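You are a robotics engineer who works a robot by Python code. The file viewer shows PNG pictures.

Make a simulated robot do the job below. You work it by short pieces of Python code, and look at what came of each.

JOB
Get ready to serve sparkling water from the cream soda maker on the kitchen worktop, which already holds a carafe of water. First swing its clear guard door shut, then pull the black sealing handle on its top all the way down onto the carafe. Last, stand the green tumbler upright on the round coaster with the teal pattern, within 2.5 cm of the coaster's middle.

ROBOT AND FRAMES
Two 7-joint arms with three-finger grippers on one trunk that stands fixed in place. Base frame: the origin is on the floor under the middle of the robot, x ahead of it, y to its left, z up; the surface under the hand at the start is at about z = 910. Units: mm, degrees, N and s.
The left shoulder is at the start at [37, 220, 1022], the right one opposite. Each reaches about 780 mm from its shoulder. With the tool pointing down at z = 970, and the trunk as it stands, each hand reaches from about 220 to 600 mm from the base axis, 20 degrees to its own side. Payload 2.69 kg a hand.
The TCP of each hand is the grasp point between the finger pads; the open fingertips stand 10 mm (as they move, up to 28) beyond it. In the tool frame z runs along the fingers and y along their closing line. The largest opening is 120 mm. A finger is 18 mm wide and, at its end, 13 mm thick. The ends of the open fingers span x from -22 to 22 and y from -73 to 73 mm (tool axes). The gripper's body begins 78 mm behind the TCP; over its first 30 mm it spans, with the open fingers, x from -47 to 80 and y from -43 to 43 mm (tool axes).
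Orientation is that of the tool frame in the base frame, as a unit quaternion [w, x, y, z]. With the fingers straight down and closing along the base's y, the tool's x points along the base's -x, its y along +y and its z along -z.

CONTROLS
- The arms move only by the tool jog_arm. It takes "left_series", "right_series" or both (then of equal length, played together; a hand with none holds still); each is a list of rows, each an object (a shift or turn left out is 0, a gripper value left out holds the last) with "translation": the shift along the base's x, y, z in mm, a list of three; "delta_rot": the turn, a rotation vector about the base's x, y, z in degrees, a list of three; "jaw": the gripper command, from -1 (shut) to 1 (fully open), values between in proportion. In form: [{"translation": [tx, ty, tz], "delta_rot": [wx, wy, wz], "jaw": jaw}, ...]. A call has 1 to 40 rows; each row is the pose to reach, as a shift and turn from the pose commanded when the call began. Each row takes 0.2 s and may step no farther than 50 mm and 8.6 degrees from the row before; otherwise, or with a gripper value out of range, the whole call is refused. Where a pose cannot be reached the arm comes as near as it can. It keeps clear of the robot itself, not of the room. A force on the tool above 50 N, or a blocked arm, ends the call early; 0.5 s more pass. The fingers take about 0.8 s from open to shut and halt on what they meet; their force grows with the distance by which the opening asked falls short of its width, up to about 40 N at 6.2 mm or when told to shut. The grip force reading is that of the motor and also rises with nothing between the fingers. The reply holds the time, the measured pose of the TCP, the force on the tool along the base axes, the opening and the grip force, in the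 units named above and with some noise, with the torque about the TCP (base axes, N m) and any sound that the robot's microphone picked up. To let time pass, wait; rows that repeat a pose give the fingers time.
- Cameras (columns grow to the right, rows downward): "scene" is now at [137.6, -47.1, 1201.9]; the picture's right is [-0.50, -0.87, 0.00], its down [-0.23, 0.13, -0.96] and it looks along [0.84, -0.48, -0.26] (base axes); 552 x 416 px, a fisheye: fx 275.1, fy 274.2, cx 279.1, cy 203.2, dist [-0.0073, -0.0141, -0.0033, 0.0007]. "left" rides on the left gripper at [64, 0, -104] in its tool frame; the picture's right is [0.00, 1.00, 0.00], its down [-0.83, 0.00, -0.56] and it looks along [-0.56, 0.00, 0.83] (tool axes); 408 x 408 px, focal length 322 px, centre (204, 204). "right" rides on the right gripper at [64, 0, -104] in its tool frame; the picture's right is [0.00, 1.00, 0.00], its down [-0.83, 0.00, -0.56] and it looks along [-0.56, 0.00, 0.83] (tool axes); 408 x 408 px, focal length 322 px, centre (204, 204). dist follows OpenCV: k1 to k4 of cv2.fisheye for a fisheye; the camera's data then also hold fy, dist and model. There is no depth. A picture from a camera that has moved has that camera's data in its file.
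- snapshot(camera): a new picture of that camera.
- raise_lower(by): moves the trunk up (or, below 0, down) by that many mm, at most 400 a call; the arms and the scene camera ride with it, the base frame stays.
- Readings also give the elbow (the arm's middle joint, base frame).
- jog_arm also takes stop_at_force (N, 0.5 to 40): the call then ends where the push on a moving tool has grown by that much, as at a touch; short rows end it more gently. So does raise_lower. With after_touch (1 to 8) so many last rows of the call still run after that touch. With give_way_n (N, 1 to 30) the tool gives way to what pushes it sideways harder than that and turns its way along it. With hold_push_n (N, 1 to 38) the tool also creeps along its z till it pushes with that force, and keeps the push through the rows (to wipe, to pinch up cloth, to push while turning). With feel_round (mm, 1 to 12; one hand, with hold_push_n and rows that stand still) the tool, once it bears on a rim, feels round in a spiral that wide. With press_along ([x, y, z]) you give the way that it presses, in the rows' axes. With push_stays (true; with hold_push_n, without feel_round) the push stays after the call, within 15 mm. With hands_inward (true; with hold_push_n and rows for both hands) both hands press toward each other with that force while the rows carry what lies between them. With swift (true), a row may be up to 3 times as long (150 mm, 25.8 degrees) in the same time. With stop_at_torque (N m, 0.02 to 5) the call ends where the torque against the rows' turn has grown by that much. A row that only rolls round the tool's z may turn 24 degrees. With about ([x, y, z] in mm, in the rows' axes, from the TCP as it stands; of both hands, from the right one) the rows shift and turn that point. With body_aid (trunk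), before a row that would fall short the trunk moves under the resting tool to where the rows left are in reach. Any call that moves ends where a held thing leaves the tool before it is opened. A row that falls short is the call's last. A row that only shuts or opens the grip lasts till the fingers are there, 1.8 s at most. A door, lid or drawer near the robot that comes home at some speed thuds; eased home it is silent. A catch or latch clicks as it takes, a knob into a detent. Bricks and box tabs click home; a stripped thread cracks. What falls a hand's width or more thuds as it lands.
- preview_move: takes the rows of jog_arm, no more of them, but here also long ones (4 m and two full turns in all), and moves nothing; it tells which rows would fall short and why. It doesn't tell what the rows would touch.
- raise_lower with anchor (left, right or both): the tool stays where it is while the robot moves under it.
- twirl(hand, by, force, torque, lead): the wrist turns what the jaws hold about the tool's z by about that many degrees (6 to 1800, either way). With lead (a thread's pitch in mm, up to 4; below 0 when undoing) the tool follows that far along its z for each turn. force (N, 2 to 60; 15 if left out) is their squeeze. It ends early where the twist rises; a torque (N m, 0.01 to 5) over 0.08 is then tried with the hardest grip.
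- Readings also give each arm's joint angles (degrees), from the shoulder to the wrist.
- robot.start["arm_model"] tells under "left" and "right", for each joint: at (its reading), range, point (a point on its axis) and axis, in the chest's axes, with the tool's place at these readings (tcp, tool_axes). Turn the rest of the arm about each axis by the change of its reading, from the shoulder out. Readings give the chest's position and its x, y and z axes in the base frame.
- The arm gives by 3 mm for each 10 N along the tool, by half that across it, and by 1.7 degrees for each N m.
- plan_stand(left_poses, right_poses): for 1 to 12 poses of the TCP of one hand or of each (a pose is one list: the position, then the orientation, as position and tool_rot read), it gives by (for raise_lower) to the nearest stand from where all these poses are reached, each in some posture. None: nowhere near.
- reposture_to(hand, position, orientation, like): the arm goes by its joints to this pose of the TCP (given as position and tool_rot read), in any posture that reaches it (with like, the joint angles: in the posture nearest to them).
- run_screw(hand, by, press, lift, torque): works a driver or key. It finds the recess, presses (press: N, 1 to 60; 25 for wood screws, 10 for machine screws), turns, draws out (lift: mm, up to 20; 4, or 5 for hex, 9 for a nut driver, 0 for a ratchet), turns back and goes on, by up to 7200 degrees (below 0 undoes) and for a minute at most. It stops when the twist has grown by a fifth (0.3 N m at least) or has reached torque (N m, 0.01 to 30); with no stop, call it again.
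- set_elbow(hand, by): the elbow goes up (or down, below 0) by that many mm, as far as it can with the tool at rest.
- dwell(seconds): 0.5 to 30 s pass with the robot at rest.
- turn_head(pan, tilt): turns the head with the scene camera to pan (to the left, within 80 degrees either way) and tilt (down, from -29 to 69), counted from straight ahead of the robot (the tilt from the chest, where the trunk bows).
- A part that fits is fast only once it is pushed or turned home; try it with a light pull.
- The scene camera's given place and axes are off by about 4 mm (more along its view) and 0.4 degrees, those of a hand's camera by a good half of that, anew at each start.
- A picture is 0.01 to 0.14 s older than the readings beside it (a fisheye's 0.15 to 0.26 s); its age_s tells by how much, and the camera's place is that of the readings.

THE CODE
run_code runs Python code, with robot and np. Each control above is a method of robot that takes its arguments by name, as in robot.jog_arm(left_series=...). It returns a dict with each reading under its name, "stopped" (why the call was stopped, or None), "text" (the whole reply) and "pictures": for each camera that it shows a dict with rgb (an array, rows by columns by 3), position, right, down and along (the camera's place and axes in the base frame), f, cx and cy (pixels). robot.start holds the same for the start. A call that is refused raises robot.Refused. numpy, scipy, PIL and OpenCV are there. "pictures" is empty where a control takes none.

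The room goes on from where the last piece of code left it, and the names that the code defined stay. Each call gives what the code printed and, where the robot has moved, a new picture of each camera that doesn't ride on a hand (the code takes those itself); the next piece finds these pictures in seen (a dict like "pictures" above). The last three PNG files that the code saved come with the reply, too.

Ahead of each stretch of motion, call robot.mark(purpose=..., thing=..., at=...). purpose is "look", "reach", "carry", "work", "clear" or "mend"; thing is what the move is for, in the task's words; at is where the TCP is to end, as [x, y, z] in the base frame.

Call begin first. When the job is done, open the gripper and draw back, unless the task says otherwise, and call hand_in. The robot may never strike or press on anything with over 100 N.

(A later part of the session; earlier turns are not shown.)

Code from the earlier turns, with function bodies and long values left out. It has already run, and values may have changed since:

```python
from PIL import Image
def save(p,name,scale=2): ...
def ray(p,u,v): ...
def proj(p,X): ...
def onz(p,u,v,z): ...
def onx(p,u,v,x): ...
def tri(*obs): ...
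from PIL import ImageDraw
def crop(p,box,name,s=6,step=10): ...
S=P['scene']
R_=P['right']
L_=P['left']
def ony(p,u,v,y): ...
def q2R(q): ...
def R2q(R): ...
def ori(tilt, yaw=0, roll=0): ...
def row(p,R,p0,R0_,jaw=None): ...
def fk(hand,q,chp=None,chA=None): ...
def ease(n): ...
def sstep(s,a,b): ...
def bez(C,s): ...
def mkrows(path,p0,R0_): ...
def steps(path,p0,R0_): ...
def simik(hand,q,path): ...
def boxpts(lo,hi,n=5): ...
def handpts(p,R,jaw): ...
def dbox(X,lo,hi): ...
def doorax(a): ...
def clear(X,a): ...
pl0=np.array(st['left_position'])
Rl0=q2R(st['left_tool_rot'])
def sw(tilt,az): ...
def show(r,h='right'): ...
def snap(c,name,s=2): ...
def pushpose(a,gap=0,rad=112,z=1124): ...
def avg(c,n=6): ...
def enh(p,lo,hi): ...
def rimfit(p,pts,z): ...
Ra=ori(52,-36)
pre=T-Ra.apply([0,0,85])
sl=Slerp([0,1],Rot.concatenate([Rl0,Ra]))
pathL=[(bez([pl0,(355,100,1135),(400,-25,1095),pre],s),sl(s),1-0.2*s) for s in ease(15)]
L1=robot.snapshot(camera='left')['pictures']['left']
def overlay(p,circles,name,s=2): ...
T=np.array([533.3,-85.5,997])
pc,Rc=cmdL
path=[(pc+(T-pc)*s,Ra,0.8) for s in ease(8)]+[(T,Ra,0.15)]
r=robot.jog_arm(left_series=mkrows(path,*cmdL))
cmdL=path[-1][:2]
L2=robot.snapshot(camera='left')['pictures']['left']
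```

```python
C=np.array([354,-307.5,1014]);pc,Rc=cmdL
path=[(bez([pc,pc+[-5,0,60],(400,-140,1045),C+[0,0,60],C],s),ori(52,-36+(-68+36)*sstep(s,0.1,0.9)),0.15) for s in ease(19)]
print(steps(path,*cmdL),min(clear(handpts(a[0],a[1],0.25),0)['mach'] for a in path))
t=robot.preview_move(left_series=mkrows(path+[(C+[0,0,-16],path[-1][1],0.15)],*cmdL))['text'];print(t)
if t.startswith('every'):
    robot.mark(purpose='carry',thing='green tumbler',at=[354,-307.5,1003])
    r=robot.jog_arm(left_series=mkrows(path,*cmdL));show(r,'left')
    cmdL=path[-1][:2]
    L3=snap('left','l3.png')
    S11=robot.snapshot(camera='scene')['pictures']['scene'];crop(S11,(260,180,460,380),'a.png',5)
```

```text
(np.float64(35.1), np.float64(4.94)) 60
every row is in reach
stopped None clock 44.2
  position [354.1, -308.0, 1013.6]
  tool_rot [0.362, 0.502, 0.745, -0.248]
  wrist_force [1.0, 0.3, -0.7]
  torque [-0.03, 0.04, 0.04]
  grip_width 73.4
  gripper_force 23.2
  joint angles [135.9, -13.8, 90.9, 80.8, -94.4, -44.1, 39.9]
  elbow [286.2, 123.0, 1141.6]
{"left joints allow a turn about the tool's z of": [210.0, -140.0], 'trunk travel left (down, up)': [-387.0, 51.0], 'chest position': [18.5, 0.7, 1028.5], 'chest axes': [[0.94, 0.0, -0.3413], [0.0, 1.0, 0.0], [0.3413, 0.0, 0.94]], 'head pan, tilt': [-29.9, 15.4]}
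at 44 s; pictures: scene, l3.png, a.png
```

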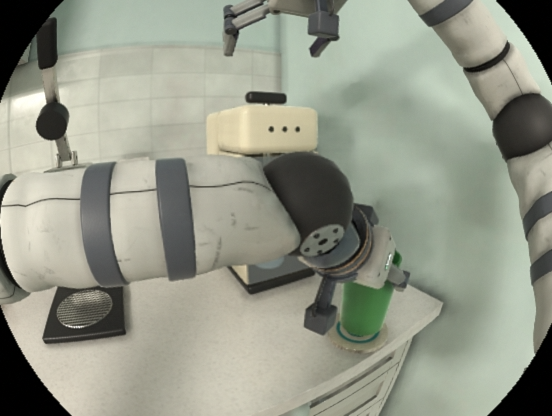

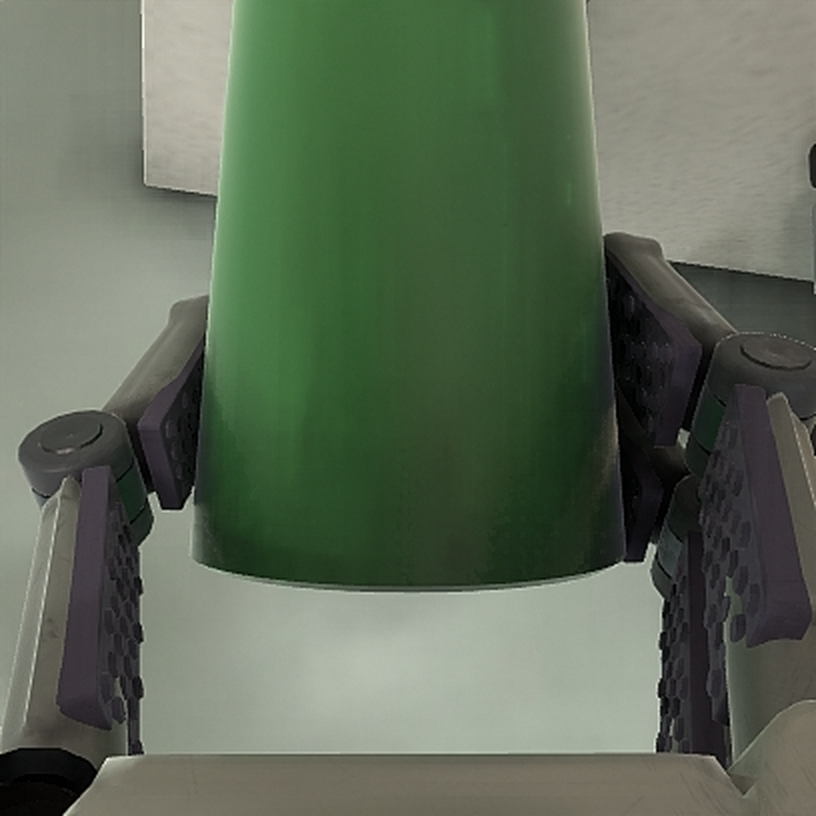

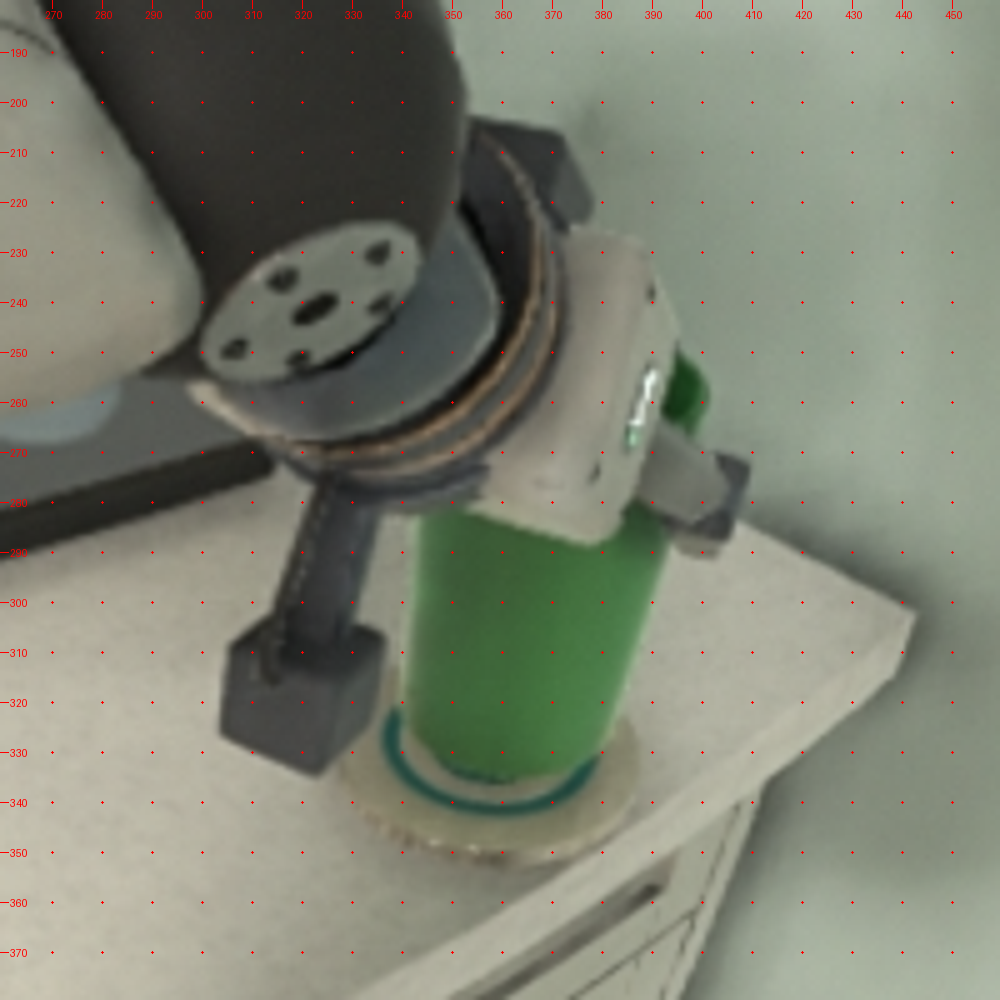

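```python
ds=np.cumsum([2.5,2.5,2,1.5]+[1.0]*9)
rows=[{'translation':[min(1.5,float(k)/4),0,-float(k)]} for k in ds]
robot.mark(purpose='carry',thing='green tumbler',at=[355.5,-307.5,1003])
r=robot.jog_arm(left_series=rows,stop_at_force=3);show(r,'left')
S12=robot.snapshot(camera='scene')['pictures']['scene'];crop(S12,(300,240,420,370),'a.png',7)
```

```text
stopped stopped in row 8 (left hand): the force on the tool changed by as much as was asked; the commanded pose now lies on the row's line, as far along as the tool got clock 46.4
  position [355.5, -308.5, 1004.0]
  tool_rot [0.362, 0.502, 0.745, -0.248]
  wrist_force [-1.1, 0.3, 0.6]
  torque [-0.03, 0.02, 0.03]
  grip_width 73.4
  gripper_force 23.2
  joint angles [135.3, -13.8, 89.6, 81.4, -95.7, -42.8, 41.1]
  elbow [285.5, 123.5, 1142.0]
{"left joints allow a turn about the tool's z of": [210.0, -140.0], 'trunk travel left (down, up)': [-387.0, 51.0], 'chest position': [18.4, 0.7, 1028.5], 'chest axes': [[0.94, 0.0, -0.3412], [0.0, 1.0, 0.0], [0.3412, 0.0, 0.94]], 'head pan, tilt': [-29.9, 15.4], 'stopped in row 8 (left hand)': "the force on the tool changed by as much as was asked; the commanded pose now lies on the row's line, as far along as the tool got"}
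at 46 s; pictures: scene, a.png
```

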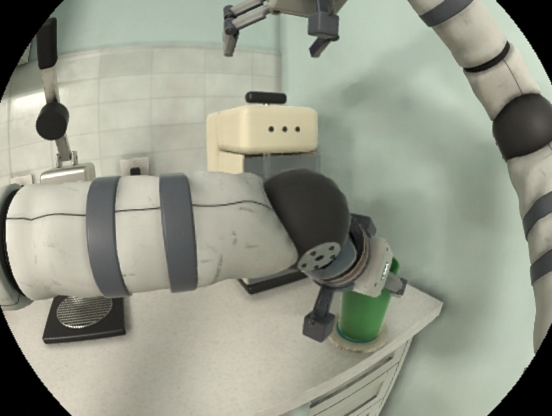

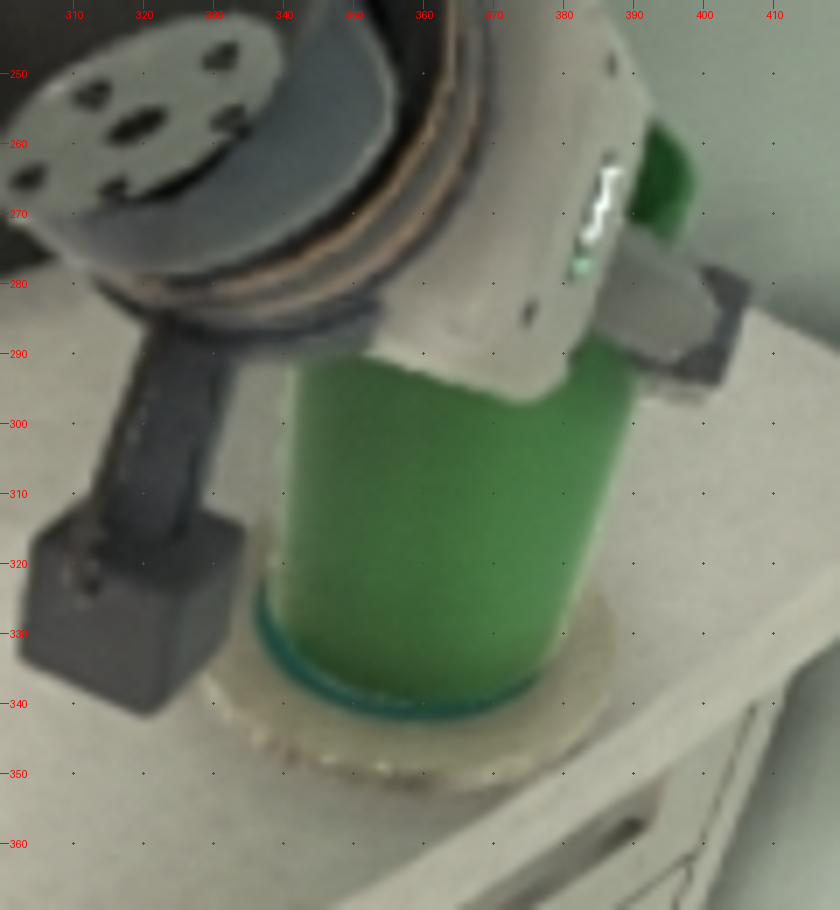

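```python
cmdL=(np.array([355.5,-307.8,1004.]),cmdL[1]);pc,Rc=cmdL
pe=np.array([355,-140,1085.])
path=[(pc,Rc,1)]+[(bez([pc,pc-Rc.apply([0,0,70]),pc-Rc.apply([0,0,125]),pe],s),ori(52,-68+6*sstep(s,0.4,1)),1) for s in ease(11)]
t=robot.preview_move(left_series=mkrows(path,*cmdL))['text'];print(t,steps(path,*cmdL))
for a in path[:8]:
    X=handpts(*a)[:250];X=X[X[:,2]<1036]
    if len(X): print((np.hypot(X[:,0]-355,X[:,1]+308).min()-38).round(),end=' ')
if t.startswith('every'):
    robot.mark(purpose='clear',thing='green tumbler',at=[float(x) for x in pe])
    r=robot.jog_arm(left_series=mkrows(path,*cmdL));show(r,'left')
    cmdL=path[-1][:2]
    L4=snap('left','l4.png')
    S13=avg('scene',4);crop(S13,(190,70,420,370),'a.png',4)
```

```text
every row is in reach (np.float64(25.4), np.float64(1.93))
21.0 21.0 21.0 23.0 31.0 59.0 stopped None clock 50.2
  position [356.5, -142.3, 1085.1]
  tool_rot [0.375, 0.462, 0.771, -0.226]
  wrist_force [-0.5, -0.6, -0.3]
  torque [0.01, 0.01, 0.0]
  grip_width 120.2
  gripper_force 0.1
  joint angles [144.1, 17.3, 96.4, 108.7, -86.6, -52.0, 43.4]
  elbow [272.5, 283.0, 1185.6]
{"left joints allow a turn about the tool's z of": [210.0, -140.0], 'trunk travel left (down, up)': [-387.0, 51.0], 'chest position': [18.6, 0.7, 1028.2], 'chest axes': [[0.9396, 0.0, -0.3423], [0.0, 1.0, 0.0], [0.3423, 0.0, 0.9396]], 'head pan, tilt': [-29.9, 15.4]}
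at 50 s; pictures: scene, l4.png, a.png
```

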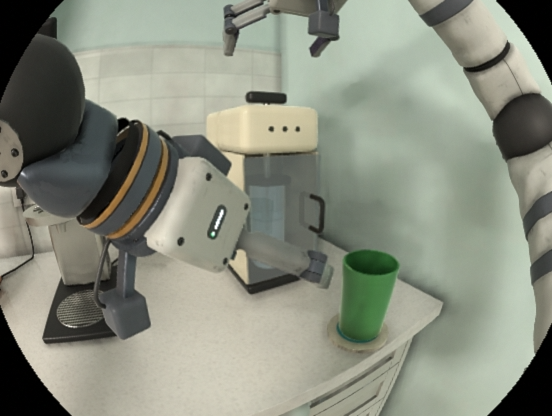

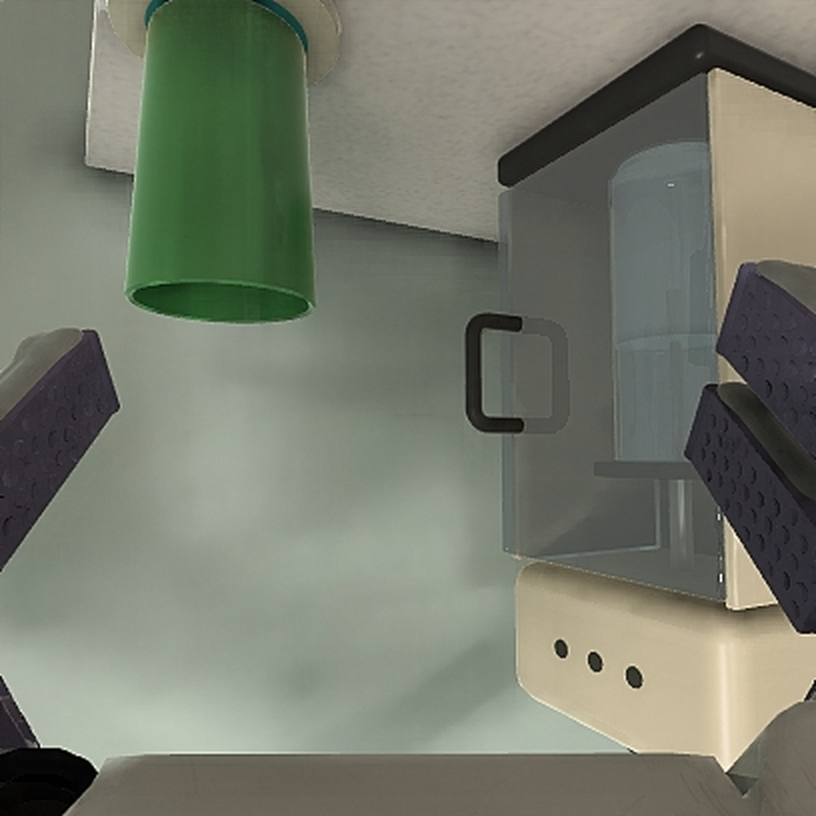

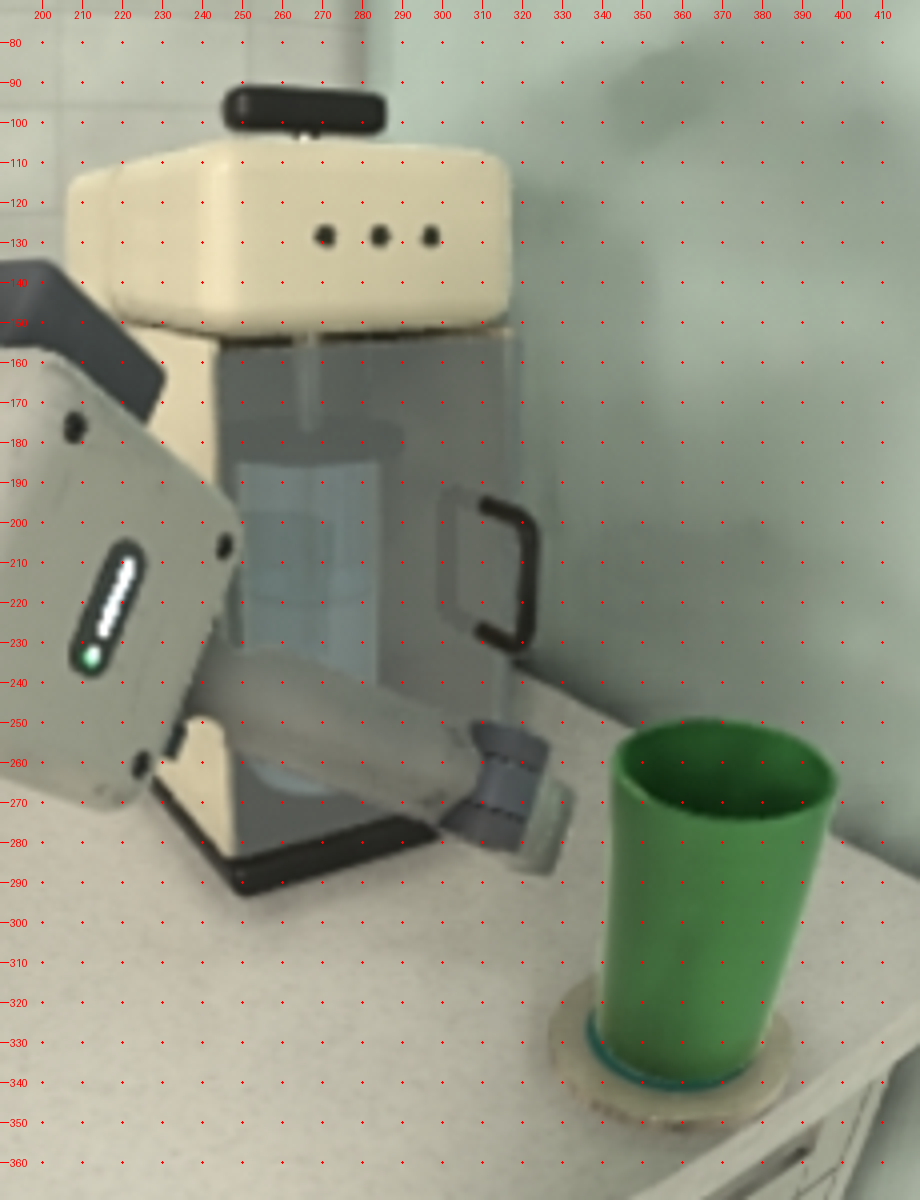

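```python
L5=avg('left',4)
print('rim centre',tri((S13,370.5,262),(L5,110,150)),'coaster',onz(R_,115,79.5,916))
crop(enh(L5,70,140),(285,205,365,260),'a.png',12)
```

```text
rim centre (array([ 355.6, -316.4, 1029.8]), [0.9, 0.9]) coaster [ 353.91190641 -307.20274144  916.        ]
at 50 s; pictures: a.png
```

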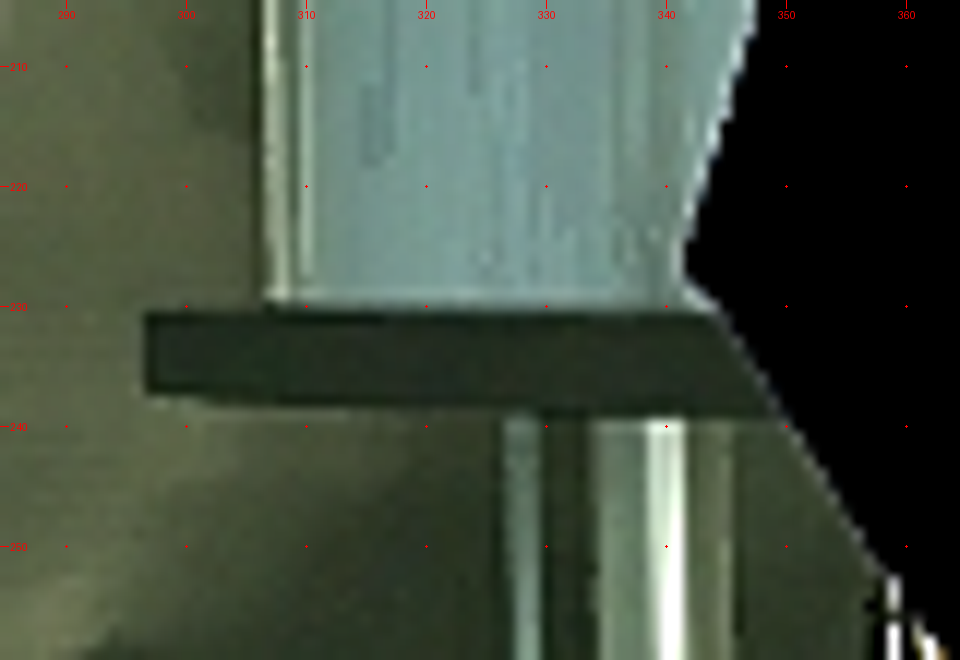

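Request:
hand_in()

```text
Handed in.
```

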